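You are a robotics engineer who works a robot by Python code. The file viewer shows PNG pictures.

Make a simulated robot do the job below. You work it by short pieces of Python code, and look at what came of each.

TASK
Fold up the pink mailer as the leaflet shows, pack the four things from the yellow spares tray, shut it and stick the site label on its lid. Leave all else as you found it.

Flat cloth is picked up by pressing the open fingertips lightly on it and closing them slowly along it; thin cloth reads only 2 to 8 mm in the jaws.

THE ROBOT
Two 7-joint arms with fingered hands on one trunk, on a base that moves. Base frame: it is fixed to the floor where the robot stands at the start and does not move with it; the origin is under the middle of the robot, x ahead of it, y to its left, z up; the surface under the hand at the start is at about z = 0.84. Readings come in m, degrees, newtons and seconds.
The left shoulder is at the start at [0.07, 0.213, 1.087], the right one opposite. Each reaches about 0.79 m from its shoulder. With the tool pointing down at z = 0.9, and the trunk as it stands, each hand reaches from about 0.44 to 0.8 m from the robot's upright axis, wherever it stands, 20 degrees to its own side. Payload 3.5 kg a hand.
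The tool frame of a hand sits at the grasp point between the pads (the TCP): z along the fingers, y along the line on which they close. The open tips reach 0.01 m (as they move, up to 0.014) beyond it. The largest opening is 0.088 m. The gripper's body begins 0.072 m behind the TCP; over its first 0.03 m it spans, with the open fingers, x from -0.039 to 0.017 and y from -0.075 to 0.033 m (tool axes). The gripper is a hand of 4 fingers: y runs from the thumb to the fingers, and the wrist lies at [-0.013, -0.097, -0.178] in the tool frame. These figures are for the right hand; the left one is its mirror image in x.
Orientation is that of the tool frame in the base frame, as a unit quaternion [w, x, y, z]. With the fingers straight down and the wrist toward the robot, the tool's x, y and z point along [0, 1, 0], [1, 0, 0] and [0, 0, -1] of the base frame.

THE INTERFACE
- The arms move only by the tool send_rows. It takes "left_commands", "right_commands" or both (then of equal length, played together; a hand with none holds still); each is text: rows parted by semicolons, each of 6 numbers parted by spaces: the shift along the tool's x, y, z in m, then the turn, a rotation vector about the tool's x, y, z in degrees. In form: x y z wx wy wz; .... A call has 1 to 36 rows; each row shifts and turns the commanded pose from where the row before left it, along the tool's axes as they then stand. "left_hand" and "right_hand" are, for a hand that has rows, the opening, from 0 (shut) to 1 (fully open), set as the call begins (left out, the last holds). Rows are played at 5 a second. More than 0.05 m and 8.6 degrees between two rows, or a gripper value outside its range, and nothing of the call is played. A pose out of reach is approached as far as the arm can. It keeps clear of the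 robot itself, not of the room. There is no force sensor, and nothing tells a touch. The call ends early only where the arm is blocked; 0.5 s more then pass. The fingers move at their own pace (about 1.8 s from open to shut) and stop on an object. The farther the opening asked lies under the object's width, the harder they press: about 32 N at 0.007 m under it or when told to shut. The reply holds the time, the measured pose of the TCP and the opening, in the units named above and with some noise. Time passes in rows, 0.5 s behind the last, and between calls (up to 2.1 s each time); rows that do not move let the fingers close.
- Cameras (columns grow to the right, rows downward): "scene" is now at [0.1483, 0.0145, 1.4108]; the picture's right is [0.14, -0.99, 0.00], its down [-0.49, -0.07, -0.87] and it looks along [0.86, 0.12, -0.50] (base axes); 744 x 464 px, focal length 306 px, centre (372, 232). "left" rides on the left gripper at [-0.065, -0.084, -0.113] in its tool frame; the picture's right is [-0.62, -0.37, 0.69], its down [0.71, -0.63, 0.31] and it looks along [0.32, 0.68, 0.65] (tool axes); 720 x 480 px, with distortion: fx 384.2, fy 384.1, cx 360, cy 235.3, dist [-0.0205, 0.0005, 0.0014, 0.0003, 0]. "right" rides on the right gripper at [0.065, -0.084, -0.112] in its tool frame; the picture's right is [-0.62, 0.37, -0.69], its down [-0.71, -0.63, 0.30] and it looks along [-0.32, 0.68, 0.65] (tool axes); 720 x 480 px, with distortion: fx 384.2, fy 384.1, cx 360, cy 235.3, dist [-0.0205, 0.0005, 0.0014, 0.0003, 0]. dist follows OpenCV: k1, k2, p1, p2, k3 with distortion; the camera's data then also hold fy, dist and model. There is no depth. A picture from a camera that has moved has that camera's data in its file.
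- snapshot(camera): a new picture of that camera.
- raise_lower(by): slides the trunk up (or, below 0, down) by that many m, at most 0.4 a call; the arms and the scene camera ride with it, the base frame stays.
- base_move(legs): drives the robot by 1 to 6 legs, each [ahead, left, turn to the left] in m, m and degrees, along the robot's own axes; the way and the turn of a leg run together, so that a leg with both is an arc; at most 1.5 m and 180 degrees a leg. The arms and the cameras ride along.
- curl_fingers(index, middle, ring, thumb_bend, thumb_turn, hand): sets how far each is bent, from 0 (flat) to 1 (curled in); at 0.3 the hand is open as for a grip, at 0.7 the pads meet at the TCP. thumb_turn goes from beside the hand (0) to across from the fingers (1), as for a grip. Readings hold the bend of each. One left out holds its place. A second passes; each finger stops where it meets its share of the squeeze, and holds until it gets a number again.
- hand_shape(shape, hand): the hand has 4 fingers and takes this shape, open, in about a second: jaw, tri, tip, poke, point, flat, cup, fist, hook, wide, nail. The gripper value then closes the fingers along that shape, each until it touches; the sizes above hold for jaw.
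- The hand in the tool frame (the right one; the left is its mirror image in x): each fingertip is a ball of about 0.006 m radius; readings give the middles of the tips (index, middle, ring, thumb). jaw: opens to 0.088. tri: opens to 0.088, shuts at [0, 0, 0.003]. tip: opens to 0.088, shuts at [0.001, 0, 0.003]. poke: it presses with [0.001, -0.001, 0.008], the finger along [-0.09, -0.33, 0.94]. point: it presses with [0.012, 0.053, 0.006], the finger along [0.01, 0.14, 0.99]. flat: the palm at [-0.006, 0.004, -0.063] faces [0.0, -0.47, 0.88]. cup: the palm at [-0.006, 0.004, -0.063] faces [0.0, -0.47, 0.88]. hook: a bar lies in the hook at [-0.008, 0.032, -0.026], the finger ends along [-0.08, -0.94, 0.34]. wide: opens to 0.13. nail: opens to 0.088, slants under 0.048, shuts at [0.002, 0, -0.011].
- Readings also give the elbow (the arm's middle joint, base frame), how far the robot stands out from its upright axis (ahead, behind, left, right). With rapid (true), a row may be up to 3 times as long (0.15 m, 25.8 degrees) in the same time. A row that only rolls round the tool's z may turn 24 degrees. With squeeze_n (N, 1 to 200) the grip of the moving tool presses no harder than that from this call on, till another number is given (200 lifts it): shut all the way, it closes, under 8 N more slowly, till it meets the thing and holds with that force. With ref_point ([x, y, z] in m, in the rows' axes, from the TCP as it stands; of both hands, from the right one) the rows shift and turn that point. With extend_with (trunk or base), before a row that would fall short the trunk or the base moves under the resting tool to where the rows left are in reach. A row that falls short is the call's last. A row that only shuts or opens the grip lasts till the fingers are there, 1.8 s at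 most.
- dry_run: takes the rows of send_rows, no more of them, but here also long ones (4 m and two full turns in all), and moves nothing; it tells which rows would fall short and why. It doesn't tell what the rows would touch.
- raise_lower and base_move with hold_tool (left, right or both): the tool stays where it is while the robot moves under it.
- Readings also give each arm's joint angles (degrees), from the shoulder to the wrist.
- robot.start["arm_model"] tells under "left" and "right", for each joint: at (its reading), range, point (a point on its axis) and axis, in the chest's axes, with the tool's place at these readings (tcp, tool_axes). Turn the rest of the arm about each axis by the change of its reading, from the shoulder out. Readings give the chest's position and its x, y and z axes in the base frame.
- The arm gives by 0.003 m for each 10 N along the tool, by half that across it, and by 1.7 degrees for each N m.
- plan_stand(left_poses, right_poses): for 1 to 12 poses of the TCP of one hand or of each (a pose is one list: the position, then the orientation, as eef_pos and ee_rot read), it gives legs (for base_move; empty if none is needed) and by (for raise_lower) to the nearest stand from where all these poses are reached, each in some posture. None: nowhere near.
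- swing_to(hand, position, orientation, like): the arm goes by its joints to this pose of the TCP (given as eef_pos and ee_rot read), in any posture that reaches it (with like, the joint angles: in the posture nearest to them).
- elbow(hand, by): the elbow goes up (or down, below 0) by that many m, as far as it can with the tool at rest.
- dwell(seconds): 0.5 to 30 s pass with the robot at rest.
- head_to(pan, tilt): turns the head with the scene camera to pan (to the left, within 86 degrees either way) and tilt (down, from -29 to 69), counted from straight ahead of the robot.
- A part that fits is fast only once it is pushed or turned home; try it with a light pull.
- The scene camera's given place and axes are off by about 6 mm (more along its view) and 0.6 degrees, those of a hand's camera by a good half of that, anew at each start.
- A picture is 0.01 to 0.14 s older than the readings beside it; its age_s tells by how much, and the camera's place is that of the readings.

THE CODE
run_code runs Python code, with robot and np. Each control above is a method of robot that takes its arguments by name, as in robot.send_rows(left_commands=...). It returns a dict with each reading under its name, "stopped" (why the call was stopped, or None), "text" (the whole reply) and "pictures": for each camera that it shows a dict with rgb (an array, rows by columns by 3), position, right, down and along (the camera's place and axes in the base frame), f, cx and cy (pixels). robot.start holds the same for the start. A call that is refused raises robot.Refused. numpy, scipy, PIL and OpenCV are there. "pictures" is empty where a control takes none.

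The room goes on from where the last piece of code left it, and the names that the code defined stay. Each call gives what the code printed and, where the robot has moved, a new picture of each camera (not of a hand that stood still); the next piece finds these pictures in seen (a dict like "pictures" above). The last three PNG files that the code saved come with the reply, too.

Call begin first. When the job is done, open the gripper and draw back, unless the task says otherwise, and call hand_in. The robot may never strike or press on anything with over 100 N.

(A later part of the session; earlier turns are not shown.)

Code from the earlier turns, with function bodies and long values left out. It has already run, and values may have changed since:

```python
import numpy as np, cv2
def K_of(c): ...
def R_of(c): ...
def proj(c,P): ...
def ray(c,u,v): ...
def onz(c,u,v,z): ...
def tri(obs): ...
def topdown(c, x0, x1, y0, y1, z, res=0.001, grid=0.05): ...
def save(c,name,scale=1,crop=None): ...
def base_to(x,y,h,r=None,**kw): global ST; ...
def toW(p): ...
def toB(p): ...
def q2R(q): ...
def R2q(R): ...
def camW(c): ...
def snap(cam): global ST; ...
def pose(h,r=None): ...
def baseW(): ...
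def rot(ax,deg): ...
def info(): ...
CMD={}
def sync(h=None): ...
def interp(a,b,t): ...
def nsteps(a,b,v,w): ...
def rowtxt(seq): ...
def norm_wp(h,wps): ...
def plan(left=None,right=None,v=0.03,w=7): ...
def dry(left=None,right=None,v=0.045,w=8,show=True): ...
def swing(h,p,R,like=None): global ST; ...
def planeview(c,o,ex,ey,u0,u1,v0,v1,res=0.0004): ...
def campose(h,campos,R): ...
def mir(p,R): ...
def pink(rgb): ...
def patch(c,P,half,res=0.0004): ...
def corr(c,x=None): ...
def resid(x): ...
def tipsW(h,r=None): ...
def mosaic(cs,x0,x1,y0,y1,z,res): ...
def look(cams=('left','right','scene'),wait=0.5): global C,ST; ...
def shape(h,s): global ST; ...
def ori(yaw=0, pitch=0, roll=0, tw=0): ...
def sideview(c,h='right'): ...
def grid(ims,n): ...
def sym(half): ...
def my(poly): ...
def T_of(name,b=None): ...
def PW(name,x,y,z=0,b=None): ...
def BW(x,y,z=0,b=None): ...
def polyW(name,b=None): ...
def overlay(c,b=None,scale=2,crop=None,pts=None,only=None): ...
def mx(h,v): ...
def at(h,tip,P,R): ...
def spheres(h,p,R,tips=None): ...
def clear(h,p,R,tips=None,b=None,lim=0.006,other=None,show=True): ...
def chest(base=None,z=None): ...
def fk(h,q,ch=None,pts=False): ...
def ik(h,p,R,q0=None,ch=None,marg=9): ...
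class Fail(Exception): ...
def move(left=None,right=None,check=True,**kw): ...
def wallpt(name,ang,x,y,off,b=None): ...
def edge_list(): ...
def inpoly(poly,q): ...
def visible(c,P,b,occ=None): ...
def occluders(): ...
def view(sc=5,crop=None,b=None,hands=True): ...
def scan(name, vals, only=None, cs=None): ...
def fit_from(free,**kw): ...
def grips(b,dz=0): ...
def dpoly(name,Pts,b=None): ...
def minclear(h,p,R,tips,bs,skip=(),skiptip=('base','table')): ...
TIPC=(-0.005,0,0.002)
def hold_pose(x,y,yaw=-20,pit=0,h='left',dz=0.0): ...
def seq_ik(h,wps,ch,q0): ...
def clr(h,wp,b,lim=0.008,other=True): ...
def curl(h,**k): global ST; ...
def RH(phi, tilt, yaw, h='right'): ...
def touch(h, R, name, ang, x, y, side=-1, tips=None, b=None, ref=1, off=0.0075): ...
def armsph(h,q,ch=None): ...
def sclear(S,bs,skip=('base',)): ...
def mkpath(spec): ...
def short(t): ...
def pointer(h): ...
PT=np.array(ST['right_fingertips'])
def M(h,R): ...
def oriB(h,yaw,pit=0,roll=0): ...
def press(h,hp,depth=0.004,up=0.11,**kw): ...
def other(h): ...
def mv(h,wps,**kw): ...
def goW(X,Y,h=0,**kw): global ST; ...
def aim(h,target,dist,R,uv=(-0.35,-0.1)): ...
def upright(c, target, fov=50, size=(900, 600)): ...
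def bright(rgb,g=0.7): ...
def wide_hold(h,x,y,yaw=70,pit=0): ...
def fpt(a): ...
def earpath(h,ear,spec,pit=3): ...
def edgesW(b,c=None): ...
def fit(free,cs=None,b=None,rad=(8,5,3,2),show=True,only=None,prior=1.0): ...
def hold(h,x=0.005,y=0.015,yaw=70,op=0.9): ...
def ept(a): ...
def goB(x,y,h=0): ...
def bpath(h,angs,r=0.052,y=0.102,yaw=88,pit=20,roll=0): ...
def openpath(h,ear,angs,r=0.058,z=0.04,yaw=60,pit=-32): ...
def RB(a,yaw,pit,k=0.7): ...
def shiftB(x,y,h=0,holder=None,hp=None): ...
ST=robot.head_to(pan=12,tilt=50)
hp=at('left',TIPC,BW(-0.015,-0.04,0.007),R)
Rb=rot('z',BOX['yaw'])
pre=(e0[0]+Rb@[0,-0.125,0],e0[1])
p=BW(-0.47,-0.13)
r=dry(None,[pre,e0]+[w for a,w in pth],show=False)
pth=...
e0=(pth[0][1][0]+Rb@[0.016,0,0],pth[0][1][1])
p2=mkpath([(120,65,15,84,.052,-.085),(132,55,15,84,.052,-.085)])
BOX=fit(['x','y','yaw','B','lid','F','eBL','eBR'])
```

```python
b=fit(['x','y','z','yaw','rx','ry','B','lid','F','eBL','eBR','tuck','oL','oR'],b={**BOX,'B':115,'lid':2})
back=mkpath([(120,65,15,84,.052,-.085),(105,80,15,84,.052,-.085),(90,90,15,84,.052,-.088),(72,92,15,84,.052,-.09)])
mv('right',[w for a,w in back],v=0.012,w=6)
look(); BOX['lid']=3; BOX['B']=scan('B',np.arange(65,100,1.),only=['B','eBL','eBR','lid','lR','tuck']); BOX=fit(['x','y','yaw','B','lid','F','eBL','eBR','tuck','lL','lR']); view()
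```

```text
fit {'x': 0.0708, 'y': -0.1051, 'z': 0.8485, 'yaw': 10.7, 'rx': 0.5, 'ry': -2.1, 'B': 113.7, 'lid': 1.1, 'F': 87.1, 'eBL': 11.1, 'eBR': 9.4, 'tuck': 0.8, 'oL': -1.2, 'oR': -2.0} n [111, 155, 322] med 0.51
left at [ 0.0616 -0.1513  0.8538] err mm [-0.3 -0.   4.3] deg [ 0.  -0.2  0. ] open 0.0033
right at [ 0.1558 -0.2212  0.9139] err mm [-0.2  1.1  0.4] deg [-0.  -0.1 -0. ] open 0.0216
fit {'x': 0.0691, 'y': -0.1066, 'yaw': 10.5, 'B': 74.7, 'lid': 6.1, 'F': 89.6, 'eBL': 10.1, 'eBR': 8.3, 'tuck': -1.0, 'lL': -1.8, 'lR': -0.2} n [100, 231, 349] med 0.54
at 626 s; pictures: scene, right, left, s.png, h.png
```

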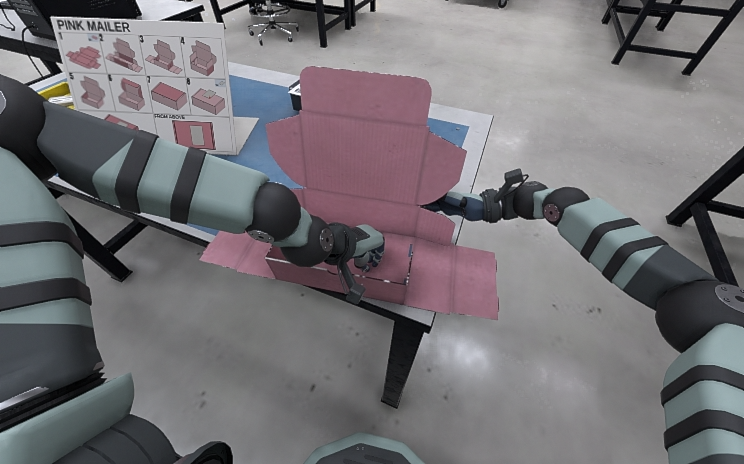

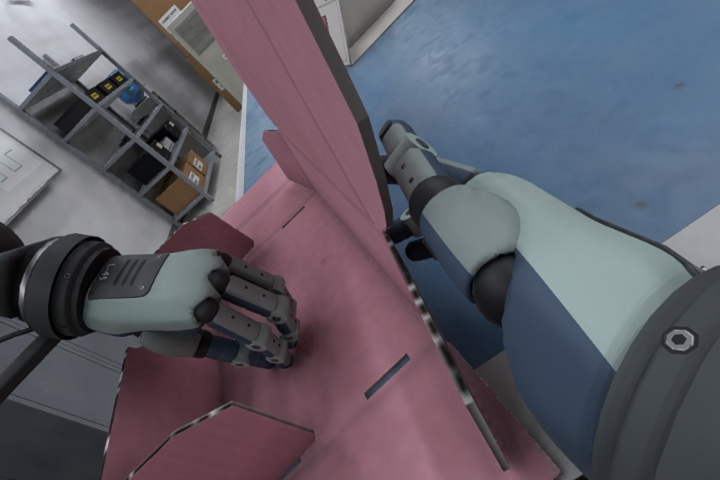

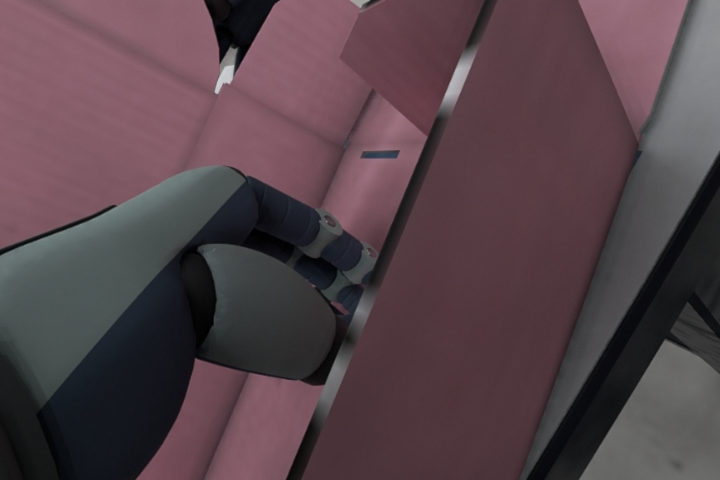

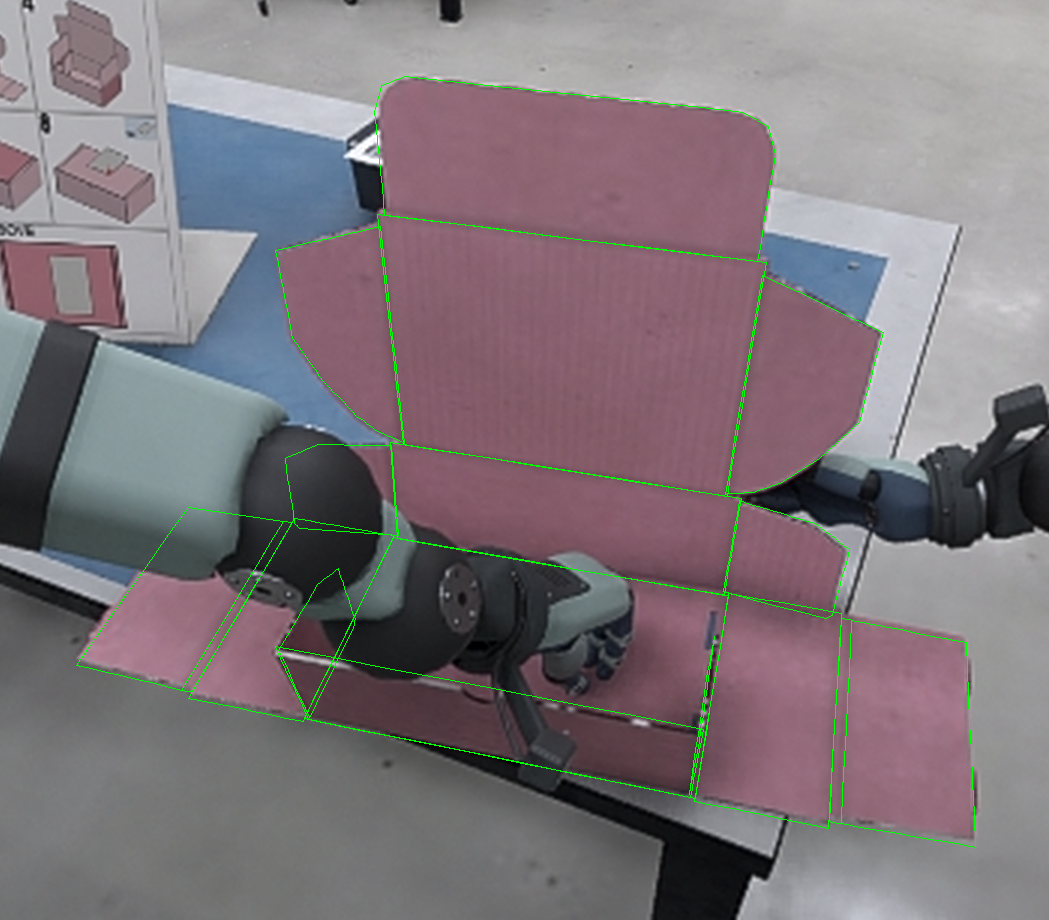

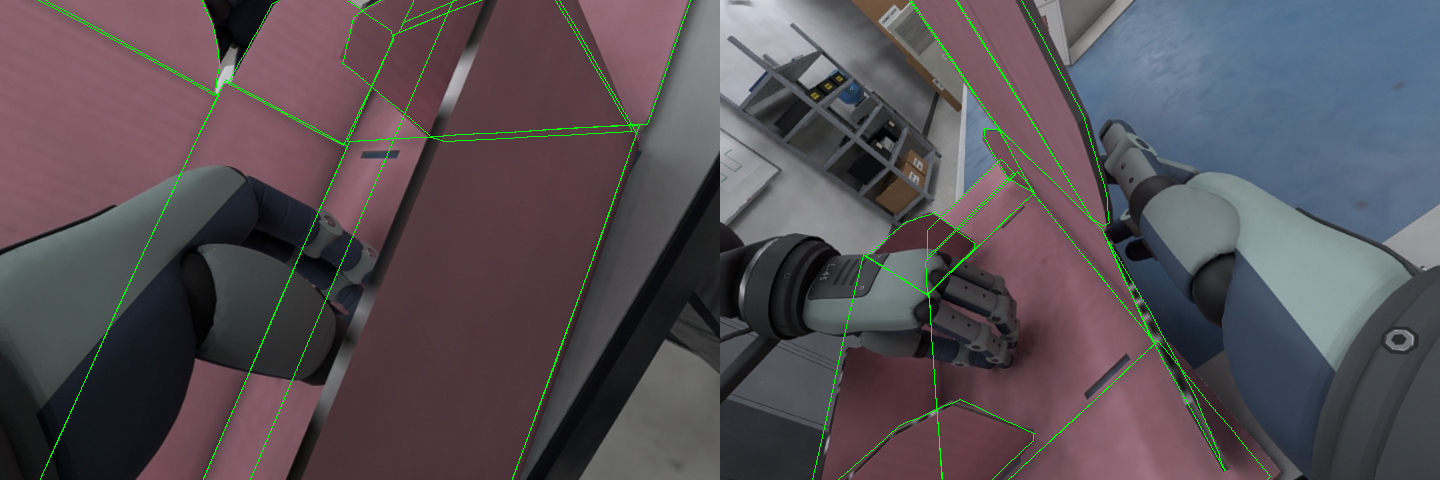

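```python
p,R=CMD['right']
mv('right',[(p+Rb@[0.015,0,0],R),(p+Rb@[0.015,-0.16,0.0],R)],quiet=True)
pointer('right')
look(); BOX=fit_from(['x','y','yaw','B','lid','F','eBL','eBR','tuck','lL','lR'],B=77,lid=3,F=86)
for yw,pit in [(0,3),(20,3),(35,3),(50,0)]:
    op=openpath('right','eBR',[25,10,0,-15],r=0.06,z=0.022,yaw=yw,pit=pit)
    print(yw,pit,[clr('right',w,{**BOX,'eBR':min(a,10)}) for a,w in op[::3]], [round(e,1) for q,e in seq_ik('right',[w for a,w in op],chest(),ST['right_joint angles'])])
```

```text
left at [ 0.0611 -0.153   0.854 ] err mm [-0.8 -1.7  4.5] deg [ 0.  -0.2 -0.1] open 0.0035
[[0.0102, 0.0807, -0.0183], [-0.0072, -0.0068, -0.0477], [-0.0213, -0.009, -0.0518], [0.0157, 0.0263, -0.0227]] [0.0, 1.0, 1.0, 1.0, 0.86]
fit {'x': 0.0693, 'y': -0.1065, 'yaw': 10.4, 'B': 68.8, 'lid': 6.1, 'F': 85.6, 'eBL': 12.5, 'eBR': 12.0, 'tuck': 5.1, 'lL': 3.3, 'lR': 3.6} n [109, 400, 354] med 0.55
0 3 [{'cam/other': -1}, {'cam/F': 6, 'f0/eBR': 0}] [np.float64(0.0), np.float64(0.0), np.float64(0.0), np.float64(0.0)]
20 3 [{}, {'f0/eBR': -1}] [np.float64(0.0), np.float64(0.0), np.float64(0.0), np.float64(0.0)]
35 3 [{}, {'f0/eBR': -1}] [np.float64(0.0), np.float64(0.0), np.float64(0.0), np.float64(0.0)]
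50 0 [{}, {'f0/eBR': 0}] [np.float64(0.0), np.float64(0.0), np.float64(0.0), np.float64(0.0)]
at 631 s; pictures: scene, right
```

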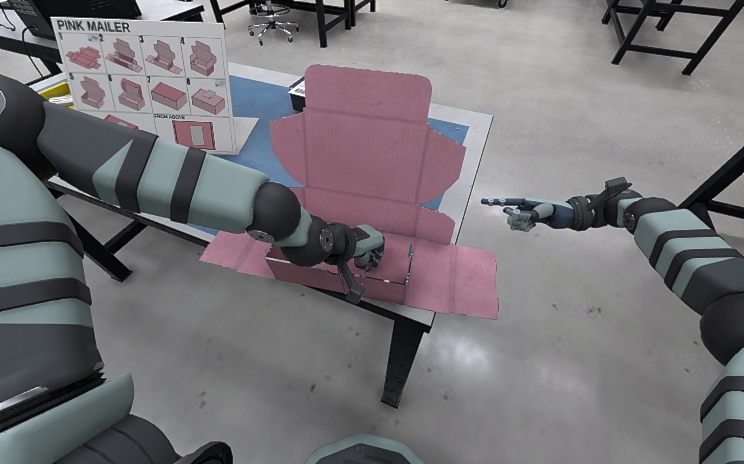

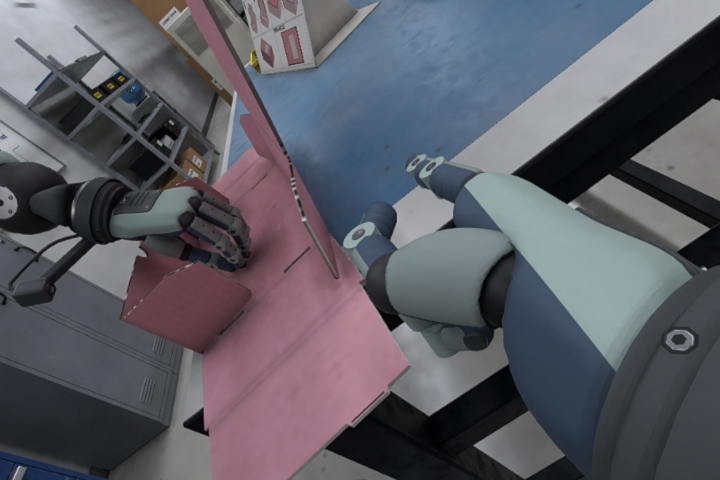

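```python
BOX['B']=71; BOX['lid']=4
def openpath2(h,ear,angs,r=0.06,z=0.024,yaw=25,pit=3,Bs=None):
    sg=1 if h=='left' else -1
    return [(a,at(h,PT[0],wallpt(ear,a,0.0785+z,sg*(0.1195+r),0.0075,b={**BOX,'B':(Bs or {}).get(a,BOX['B'])}),oriB(h,yaw,pit))) for a in angs]
op=openpath2('right','eBR',[35,15,0,-10,-20],Bs={-10:76,-20:82})
print([tuple(np.round(w[0],3)) for a,w in op])
w0=op[0][1]
mid=(w0[0]+Rb@[0,-0.09,0.07],oriB('right',45,10))
print(clr('right',mid,BOX),clr('right',w0,BOX))
p,R=CMD['right']
mv('right',[(p+Rb@[-0.03,-0.03,0.05],R),mid,(w0[0]+[0,0,0.03],w0[1])],quiet=True)
mv('right',[w0],v=0.015,quiet=True)
mv('right',[w for a,w in op[1:]],v=0.006)
look(); b=fit_from(['x','y','yaw','B','lid','eBL','eBR'],eBR=-15,B=76)
mv('right',[op[2][1],op[0][1]],v=0.012,quiet=True)
look(); BOX=fit_from(['x','y','yaw','B','lid','eBL','eBR'],eBR=-3); view()
```

```text
[(np.float64(0.09), np.float64(-0.312), np.float64(0.861)), (np.float64(0.108), np.float64(-0.32), np.float64(0.855)), (np.float64(0.123), np.float64(-0.322), np.float64(0.85)), (np.float64(0.131), np.float64(-0.321), np.float64(0.848)), (np.float64(0.139), np.float64(-0.318), np.float64(0.847))]
{} {}
left at [ 0.0613 -0.1527  0.8536] err mm [-0.6 -1.4  4.1] deg [ 0.  -0.2  0. ] open 0.005
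left at [ 0.0612 -0.1526  0.8538] err mm [-0.7 -1.3  4.3] deg [ 0.  -0.2  0. ] open 0.0042
left at [ 0.0615 -0.1527  0.8531] err mm [-0.4 -1.5  3.6] deg [ 0.  -0.2  0. ] open 0.0041
right at [ 0.1376 -0.3165  0.8466] err mm [-1.2  1.2 -0.5] deg [ 0.  -0.4  0.1] open 0.0455
fit {'x': 0.0699, 'y': -0.1058, 'yaw': 11.1, 'B': 63.5, 'lid': -2.8, 'eBL': 12.5, 'eBR': -11.6} n [119, 93, 351] med 0.55
left at [ 0.0644 -0.1516  0.8538] err mm [ 2.5 -0.4  4.3] deg [-0.  -0.4  0. ] open 0.0046
fit {'x': 0.0696, 'y': -0.1059, 'yaw': 11.3, 'B': 60.3, 'lid': 1.6, 'eBL': 12.5, 'eBR': 4.6} n [114, 150, 309] med 0.53
at 643 s; pictures: scene, right, s.png, h.png
```

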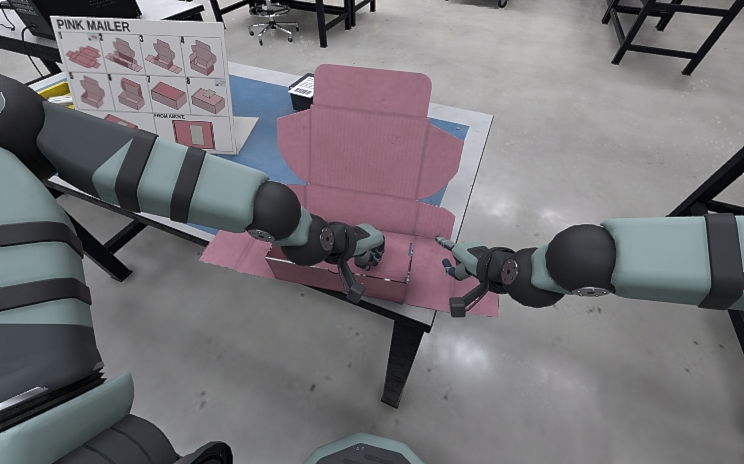

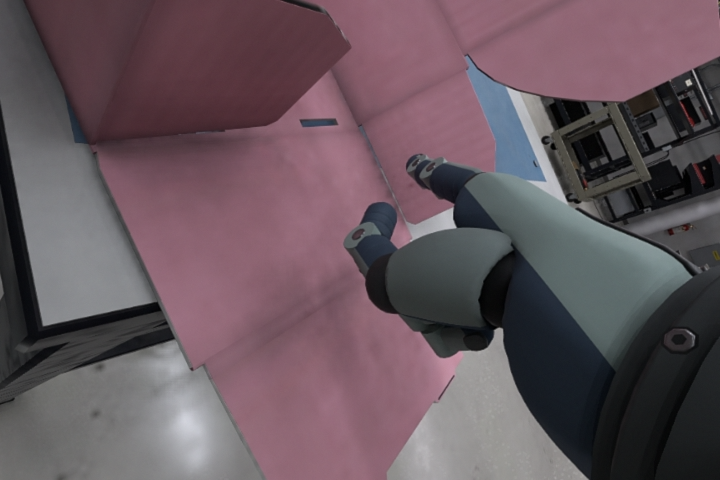

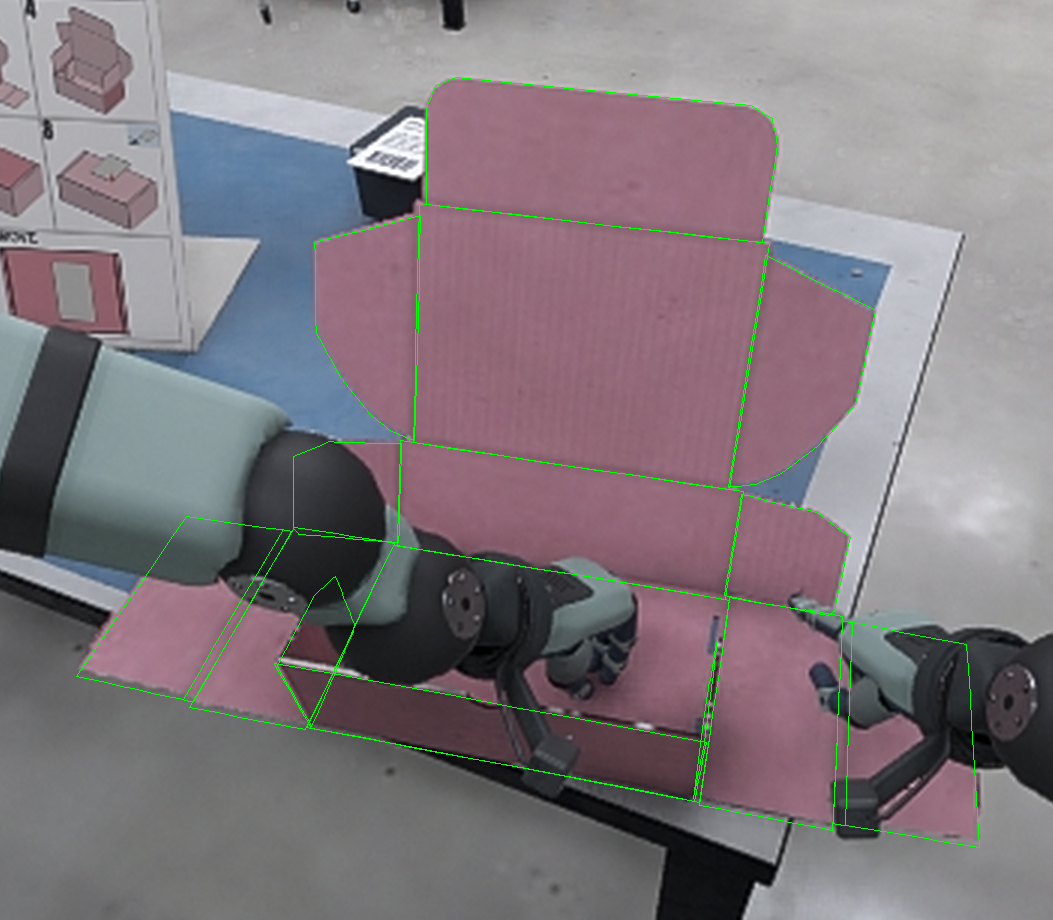

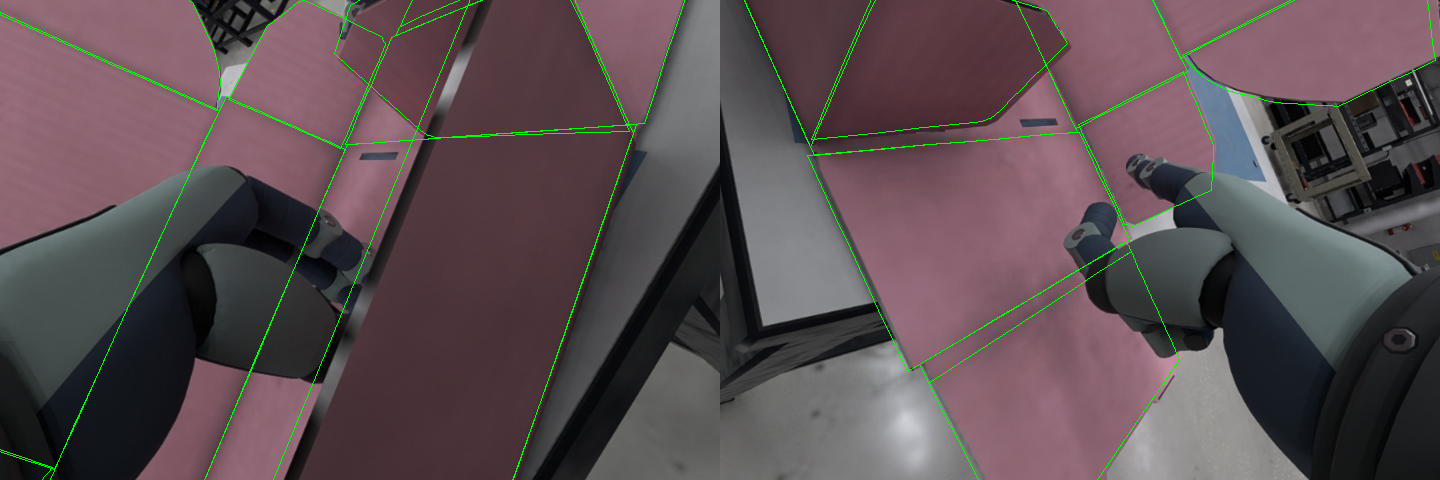

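```python
p,R=CMD['right']
mv('right',[(p+Rb@[-0.02,-0.02,0.11],R)],quiet=True)
shape('right','jaw')
p,R=CMD['left']
move(left=(p+[0,0,0.02],R),v=0.01,quiet=True); move(left=(p+[0,0,0.115],R),quiet=True)
move(left=(BW(-0.02,0.17,0.13),oriB('left',25,3)),quiet=True)
pointer('left')
hpR=wide_hold('right',0.005,-0.015,60); print(clr('right',hpR,BOX))
hold('right',0.005,-0.015,60)
look(); BOX=fit(['x','y','yaw','B','lid','eBL','eBR','F']); view()
```

```text
left at [ 0.0647 -0.1519  0.8536] err mm [ 2.8 -0.6  4.1] deg [-0.  -0.4  0. ] open 0.0064
[[-0.01, 0.0799, -0.0212], [0.0072, -0.0065, -0.0474], [0.0212, -0.0083, -0.0534], [-0.0146, 0.0262, -0.0217]] [0.0, 1.0, 1.0, 0.99, 0.87]
{'f0/base': -1, 'f1/base': -2, 'f2/base': 1, 'thumb/base': 0, 'f0/table': 1, 'f1/table': 1, 'f2/table': 3, 'thumb/table': 2}
right at [ 0.0714 -0.1169  0.8516] err mm [-1.3  1.1  4.6] deg [ 0.7 -0.8 -0.1] open 0.0797
fit {'x': 0.072, 'y': -0.1034, 'yaw': 11.1, 'B': 63.9, 'lid': -3.5, 'eBL': 12.4, 'eBR': 4.6, 'F': 85.0} n [166, 165, 442] med 0.48
at 659 s; pictures: scene, right, left, s.png, h.png
```

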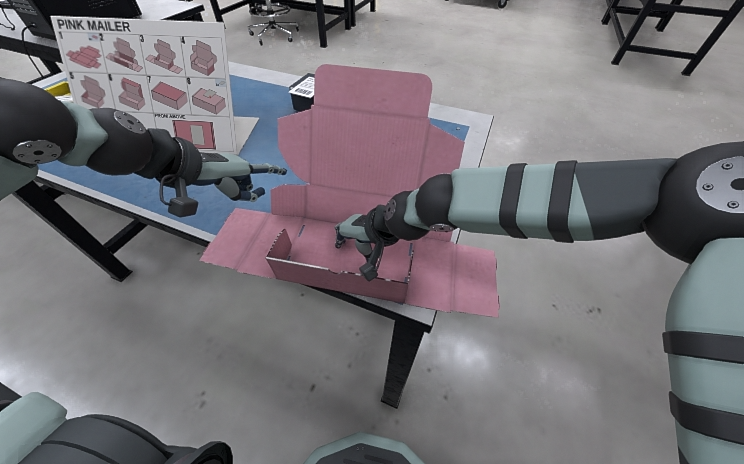

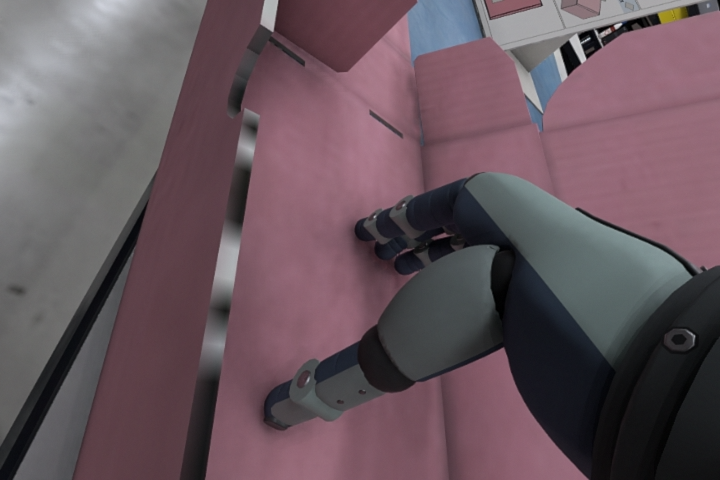

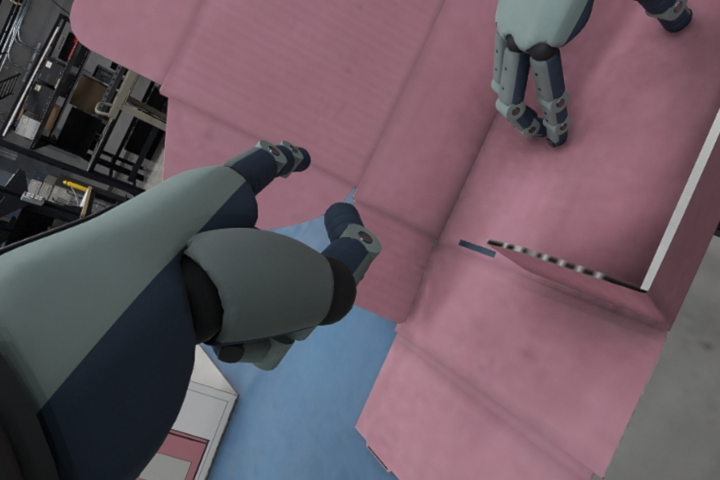

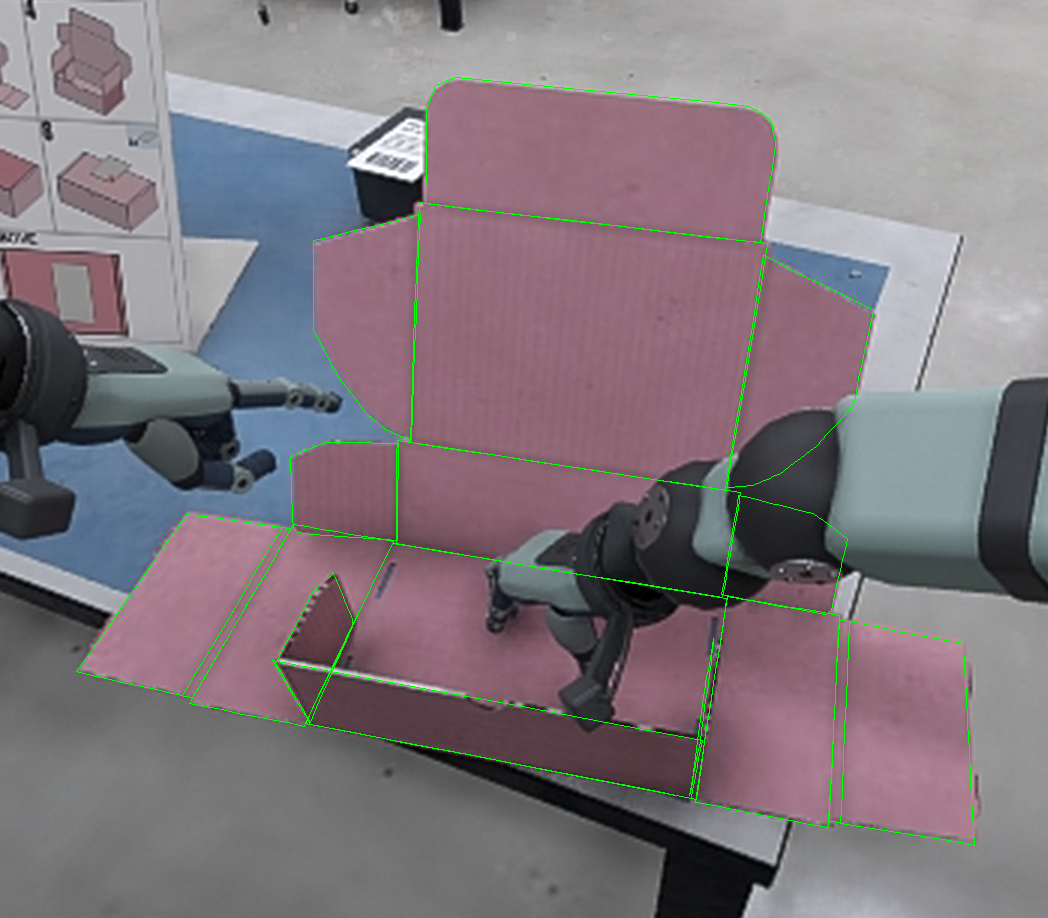

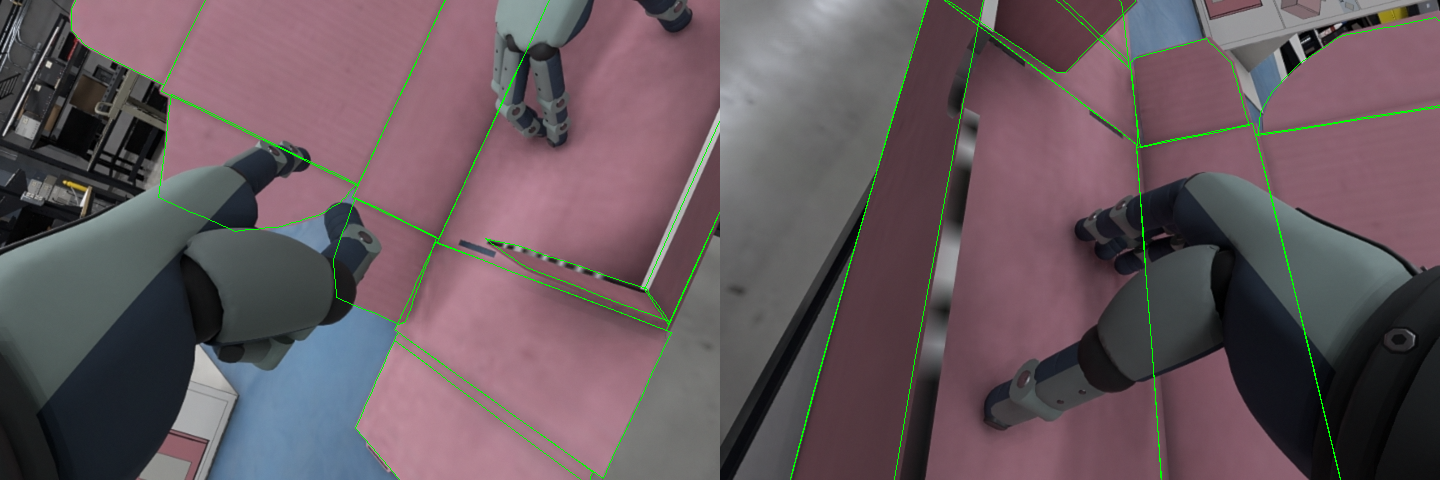

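```python
BOX['B']=62; BOX['lid']=0
op=openpath2('left','eBL',[35,15,0,-10,-20],z=0.012,Bs={-10:72,-20:80},yaw=20,pit=0)
op=[(a,(np.array([w[0][0],w[0][1],max(w[0][2],0.8445+0.013-0.0152-0.003)]),w[1])) for a,w in op]
for a,w in op: print(a,(w[0]+w[1]@mx('left',PT[0])),clr('left',w,BOX))
w0=op[0][1]
mv('left',[(w0[0]+[0,0,0.06],w0[1])],quiet=True)
mv('left',[w0],v=0.015,quiet=True)
mv('left',[w for a,w in op[1:]],v=0.006)
look(); b=fit_from(['x','y','yaw','B','lid','eBL','eBR'],eBL=-12,B=64)
mv('left',[op[2][1],op[0][1]],v=0.012,quiet=True)
look(); BOX=fit_from(['x','y','yaw','B','lid','eBL','eBR'],eBL=2); view()
```

```text
35 [0.0879 0.0671 0.8742] {}
15 [0.1012 0.0811 0.8658] {'f0/eBL': 4}
0 [0.1136 0.0876 0.8587] {'f0/eBL': -5}
-10 [0.121  0.0895 0.855 ] {'f0/eBL': -7}
-20 [0.1299 0.0897 0.8545] {'f0/eBL': -8}
right at [ 0.0717 -0.1168  0.852 ] err mm [-1.   1.1  5. ] deg [ 0.9 -0.9 -0.2] open 0.0791
right at [ 0.0714 -0.117   0.8516] err mm [-1.3  1.   4.6] deg [ 0.8 -0.8 -0.1] open 0.0783
left at [0.0547 0.1118 0.8402] err mm [-0.1 -0.2  0.9] deg [-0.  -0.3 -0. ] open 0.0395
right at [ 0.0718 -0.1167  0.8516] err mm [-0.9  1.2  4.6] deg [ 0.6 -0.7 -0.3] open 0.0759
fit {'x': 0.075, 'y': -0.1016, 'yaw': 10.3, 'B': 54.5, 'lid': -1.3, 'eBL': -6.3, 'eBR': 4.6} n [81, 191, 427] med 0.51
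right at [ 0.0731 -0.115   0.8516] err mm [0.4 2.9 4.6] deg [ 0.8 -0.8 -0.1] open 0.0744
fit {'x': 0.0742, 'y': -0.1019, 'yaw': 10.0, 'B': 57.3, 'lid': -0.9, 'eBL': 7.1, 'eBR': 4.6} n [131, 199, 407] med 0.50
at 667 s; pictures: scene, right, left, s.png, h.png
```

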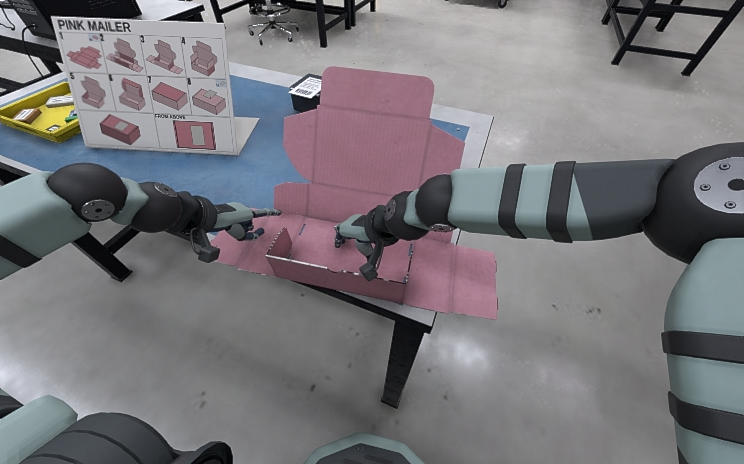

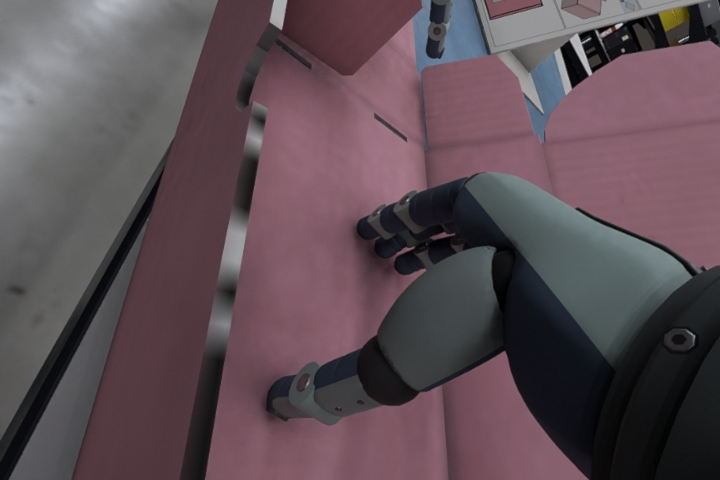

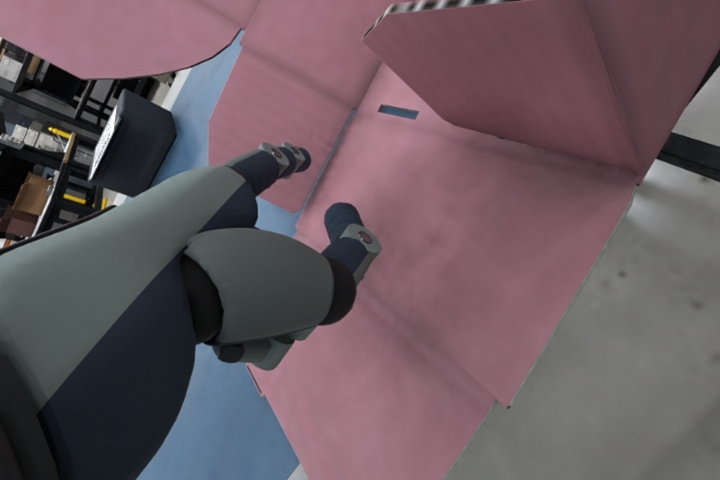

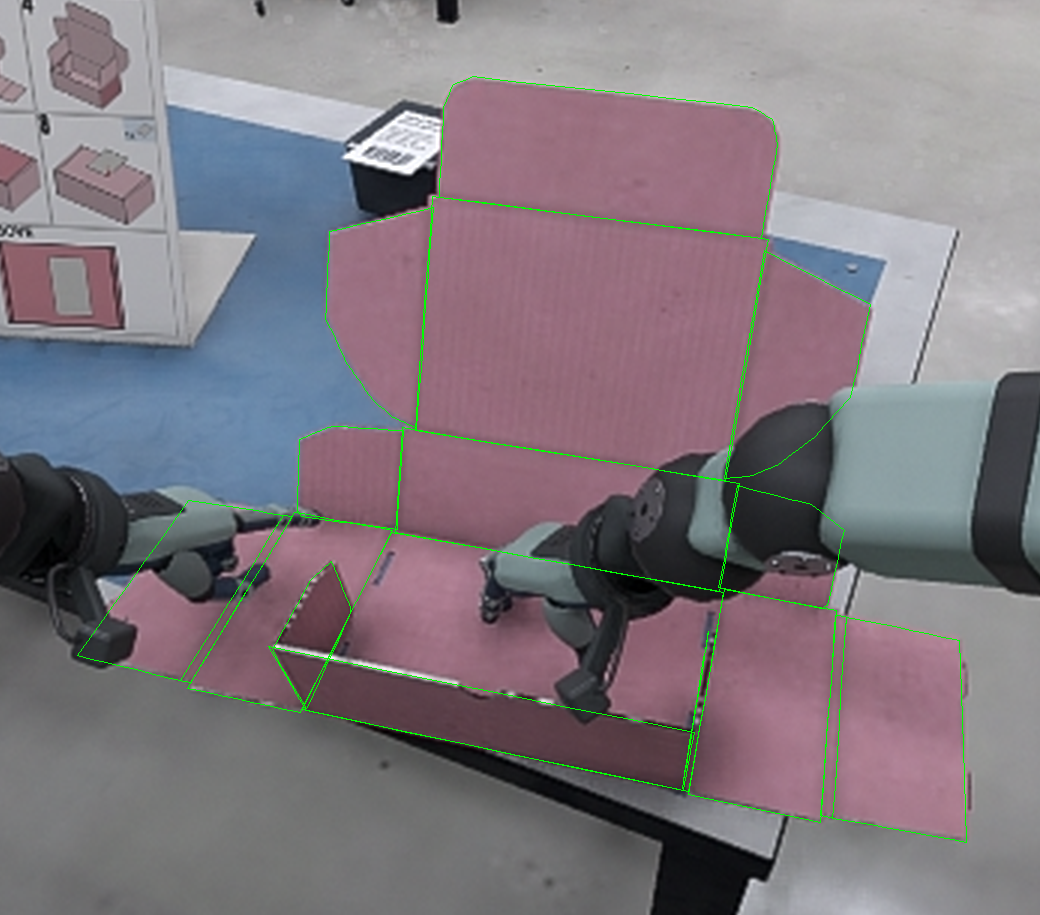

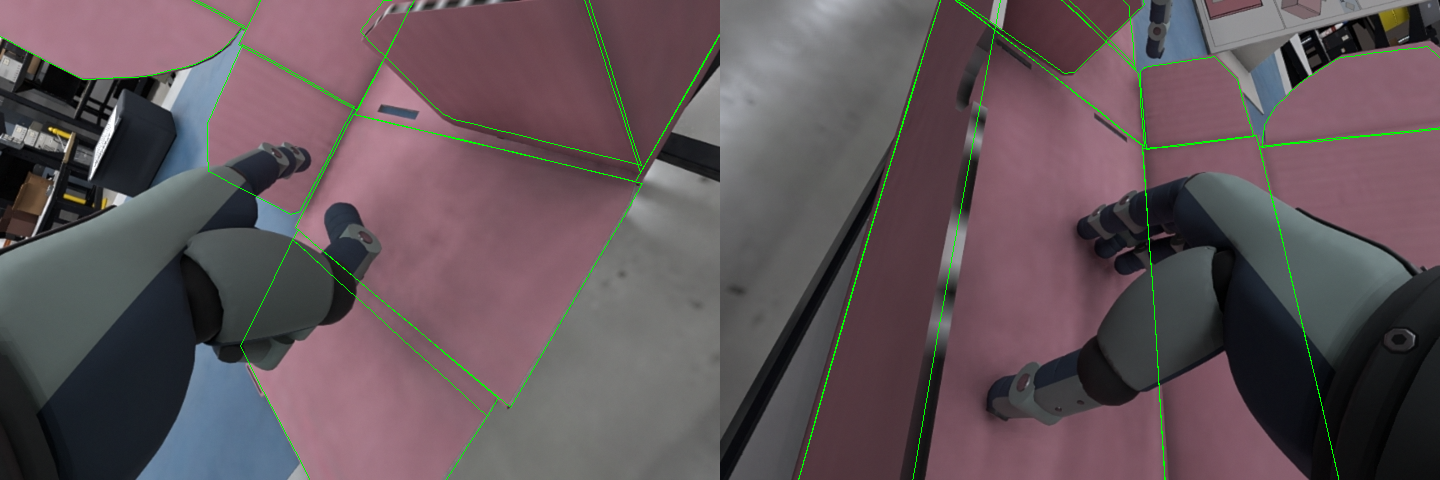

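```python
p,R=CMD['left']; mv('left',[(p+Rb@[-0.02,0.0,0.12],R)],quiet=True)
shape('left','jaw')
p,R=CMD['right']; move(right=(p+[0,0,0.02],R),v=0.01,quiet=True); move(right=(p+[0,0,0.115],R),quiet=True)
move(right=(BW(0.06,-0.30,0.12),oriB('right',60,25)),left=(CMD['left'][0],None),lh=0.05,quiet=True)
shape('right','flat'); curl('right',index=.25,middle=.25,ring=.25)
look(); BOX=fit(['x','y','yaw','B','lid','eBL','eBR','F']); Rb=rot('z',BOX['yaw'])
R=oriB('left',30,5); hp=at('left',TIPC,BW(-0.017,-0.04,0.007),R)
press('left',hp,depth=0.003,quiet=True)
if min(ST['right_bend'][:3])<0.22: curl('right',index=.25,middle=.25,ring=.25)
pth=mkpath([(58,92,15,82,.052,-.09),(75,92,15,84,.052,-.09),(90,90,15,84,.052,-.088),(105,80,15,84,.052,-.085),(120,65,15,84,.052,-.085),(132,55,15,84,.052,-.085)])
e0=(pth[0][1][0]+Rb@[0.018,0,0],pth[0][1][1]); pre=(e0[0]+Rb@[0,-0.125,0],e0[1])
print(clr('right',e0,BOX),clr('right',pre,BOX))
r=dry(None,[pre,e0]+[w for a,w in pth],show=False); print(short(r['text']))
mv('right',[pre],quiet=True); look(); view()
```

```text
right at [ 0.073  -0.1146  0.852 ] err mm [0.3 3.4 5. ] deg [ 0.8 -0.8 -0.1] open 0.077
[[0.0059, 0.056, 0.0], [-0.0079, 0.0572, 0.0017], [-0.0239, 0.0564, -0.0024], [0.034, 0.0475, -0.0398]] [0.25, 0.25, 0.25, 0.33, 0.15]
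fit {'x': 0.0728, 'y': -0.1031, 'yaw': 10.1, 'B': 55.6, 'lid': 2.3, 'eBL': 6.5, 'eBR': 3.9, 'F': 85.1} n [229, 319, 555] med 0.44
left at [ 0.0599 -0.1511  0.8534] err mm [-1.3 -1.   2.9] deg [ 0.1 -0.2  0.1] open 0.0027
{'thumb/lR': 4} {}
every row is in reach
left at [ 0.0622 -0.1498  0.8544] err mm [1.  0.3 3.9] deg [ 0.  -0.1  0.1] open 0.0042
at 688 s; pictures: scene, right, left, s.png, h.png
```

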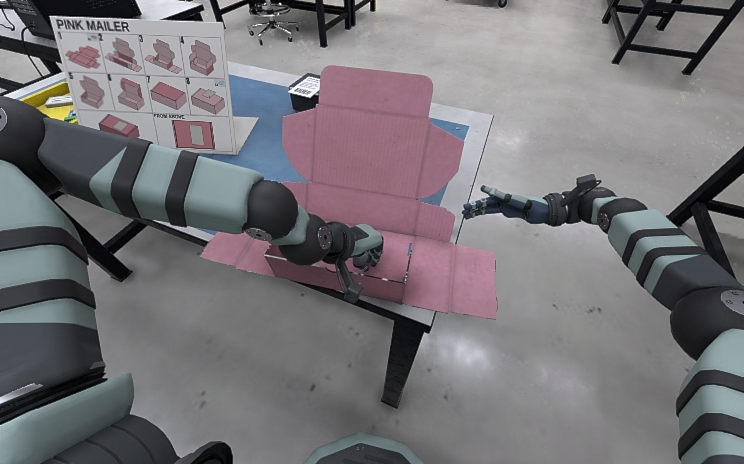

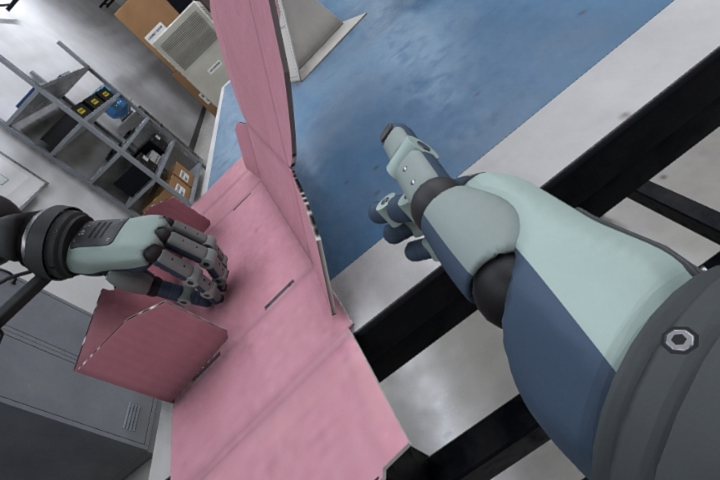

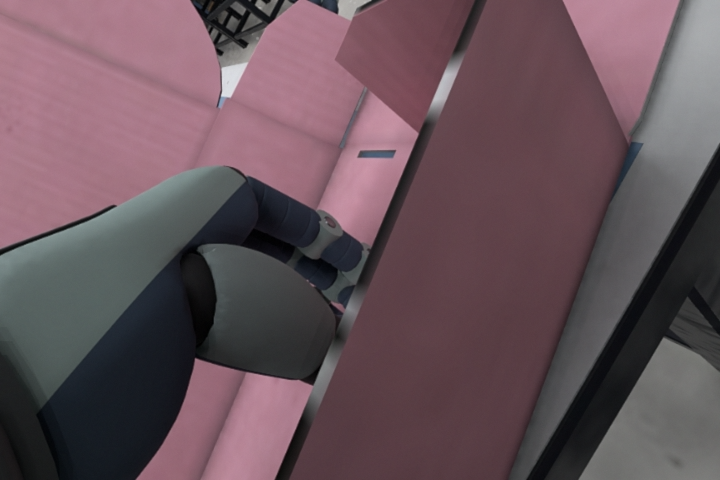

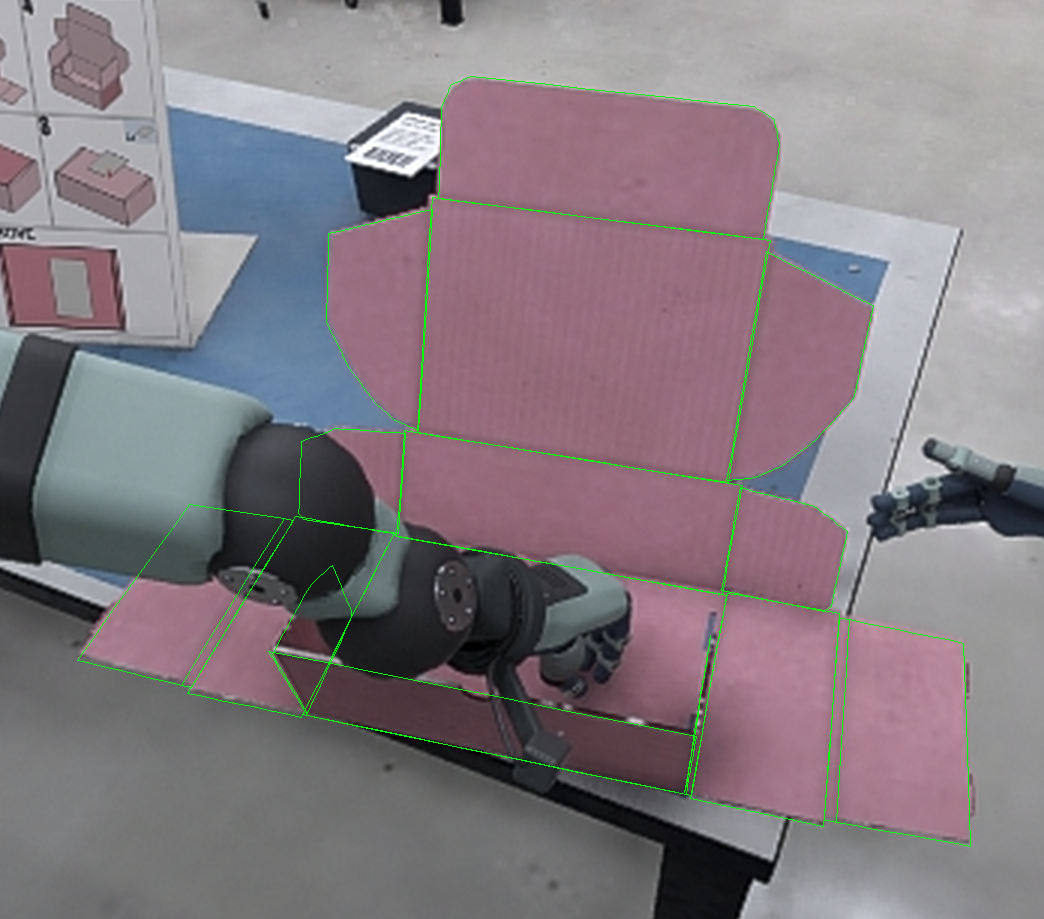

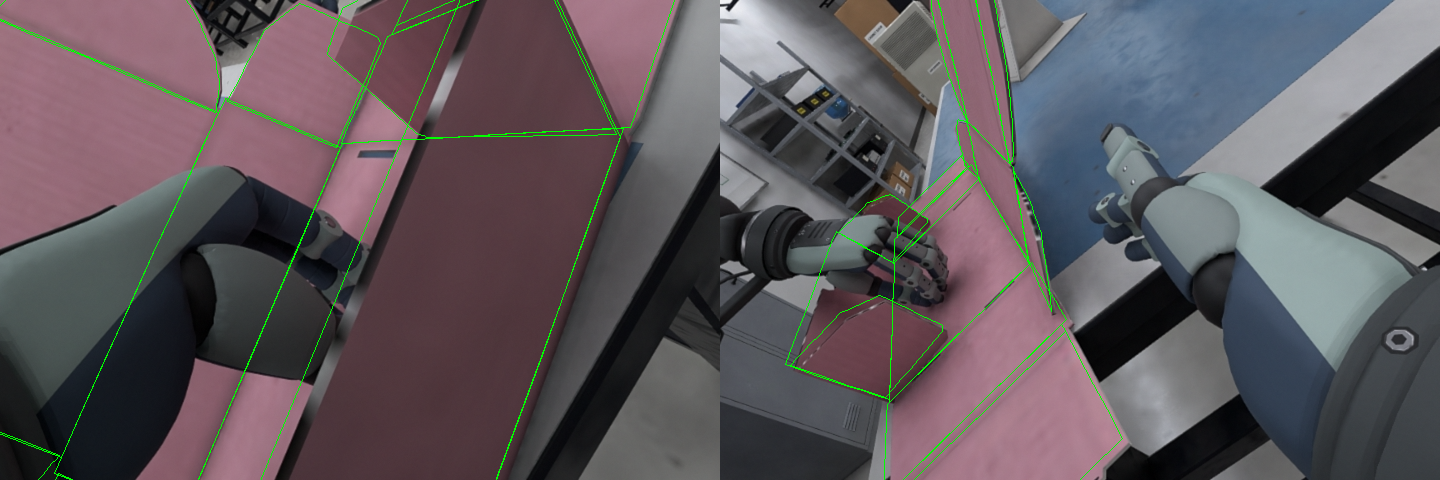

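```python
mv('right',[e0],v=0.025,quiet=True)
mv('right',[w for a,w in pth],v=0.008,w=4)
look(); b0={**BOX,'lid':1}; Bs=BOX; BOX=b0; a=scan('B',np.arange(105,135,1.),only=['B','eBL','eBR','lid','lR','tuck']); BOX=Bs
b=fit(['x','y','z','yaw','rx','ry','B','lid','F','eBL','eBR','tuck','oL','oR'],b={**BOX,'B':a,'lid':1}); view(b=b)
```

```text
left at [ 0.0622 -0.1496  0.8547] err mm [1.  0.5 4.2] deg [ 0.  -0.1  0.1] open 0.0028
left at [ 0.0611 -0.1505  0.8543] err mm [-0.1 -0.3  3.8] deg [0.  0.  0.1] open 0.0037
right at [ 0.1075 -0.229   0.888 ] err mm [-0.6 -0.3 -0.2] deg [ 0.5 -0.3 -0.1] open 0.0328
fit {'x': 0.0687, 'y': -0.1043, 'z': 0.8423, 'yaw': 8.0, 'rx': 0.1, 'ry': -1.2, 'B': 119.3, 'lid': -5.0, 'F': 86.8, 'eBL': 6.5, 'eBR': -0.1, 'tuck': 5.1, 'oL': -0.6, 'oR': 2.8} n [104, 223, 292] med 0.55
at 694 s; pictures: scene, right, s.png, h.png
```

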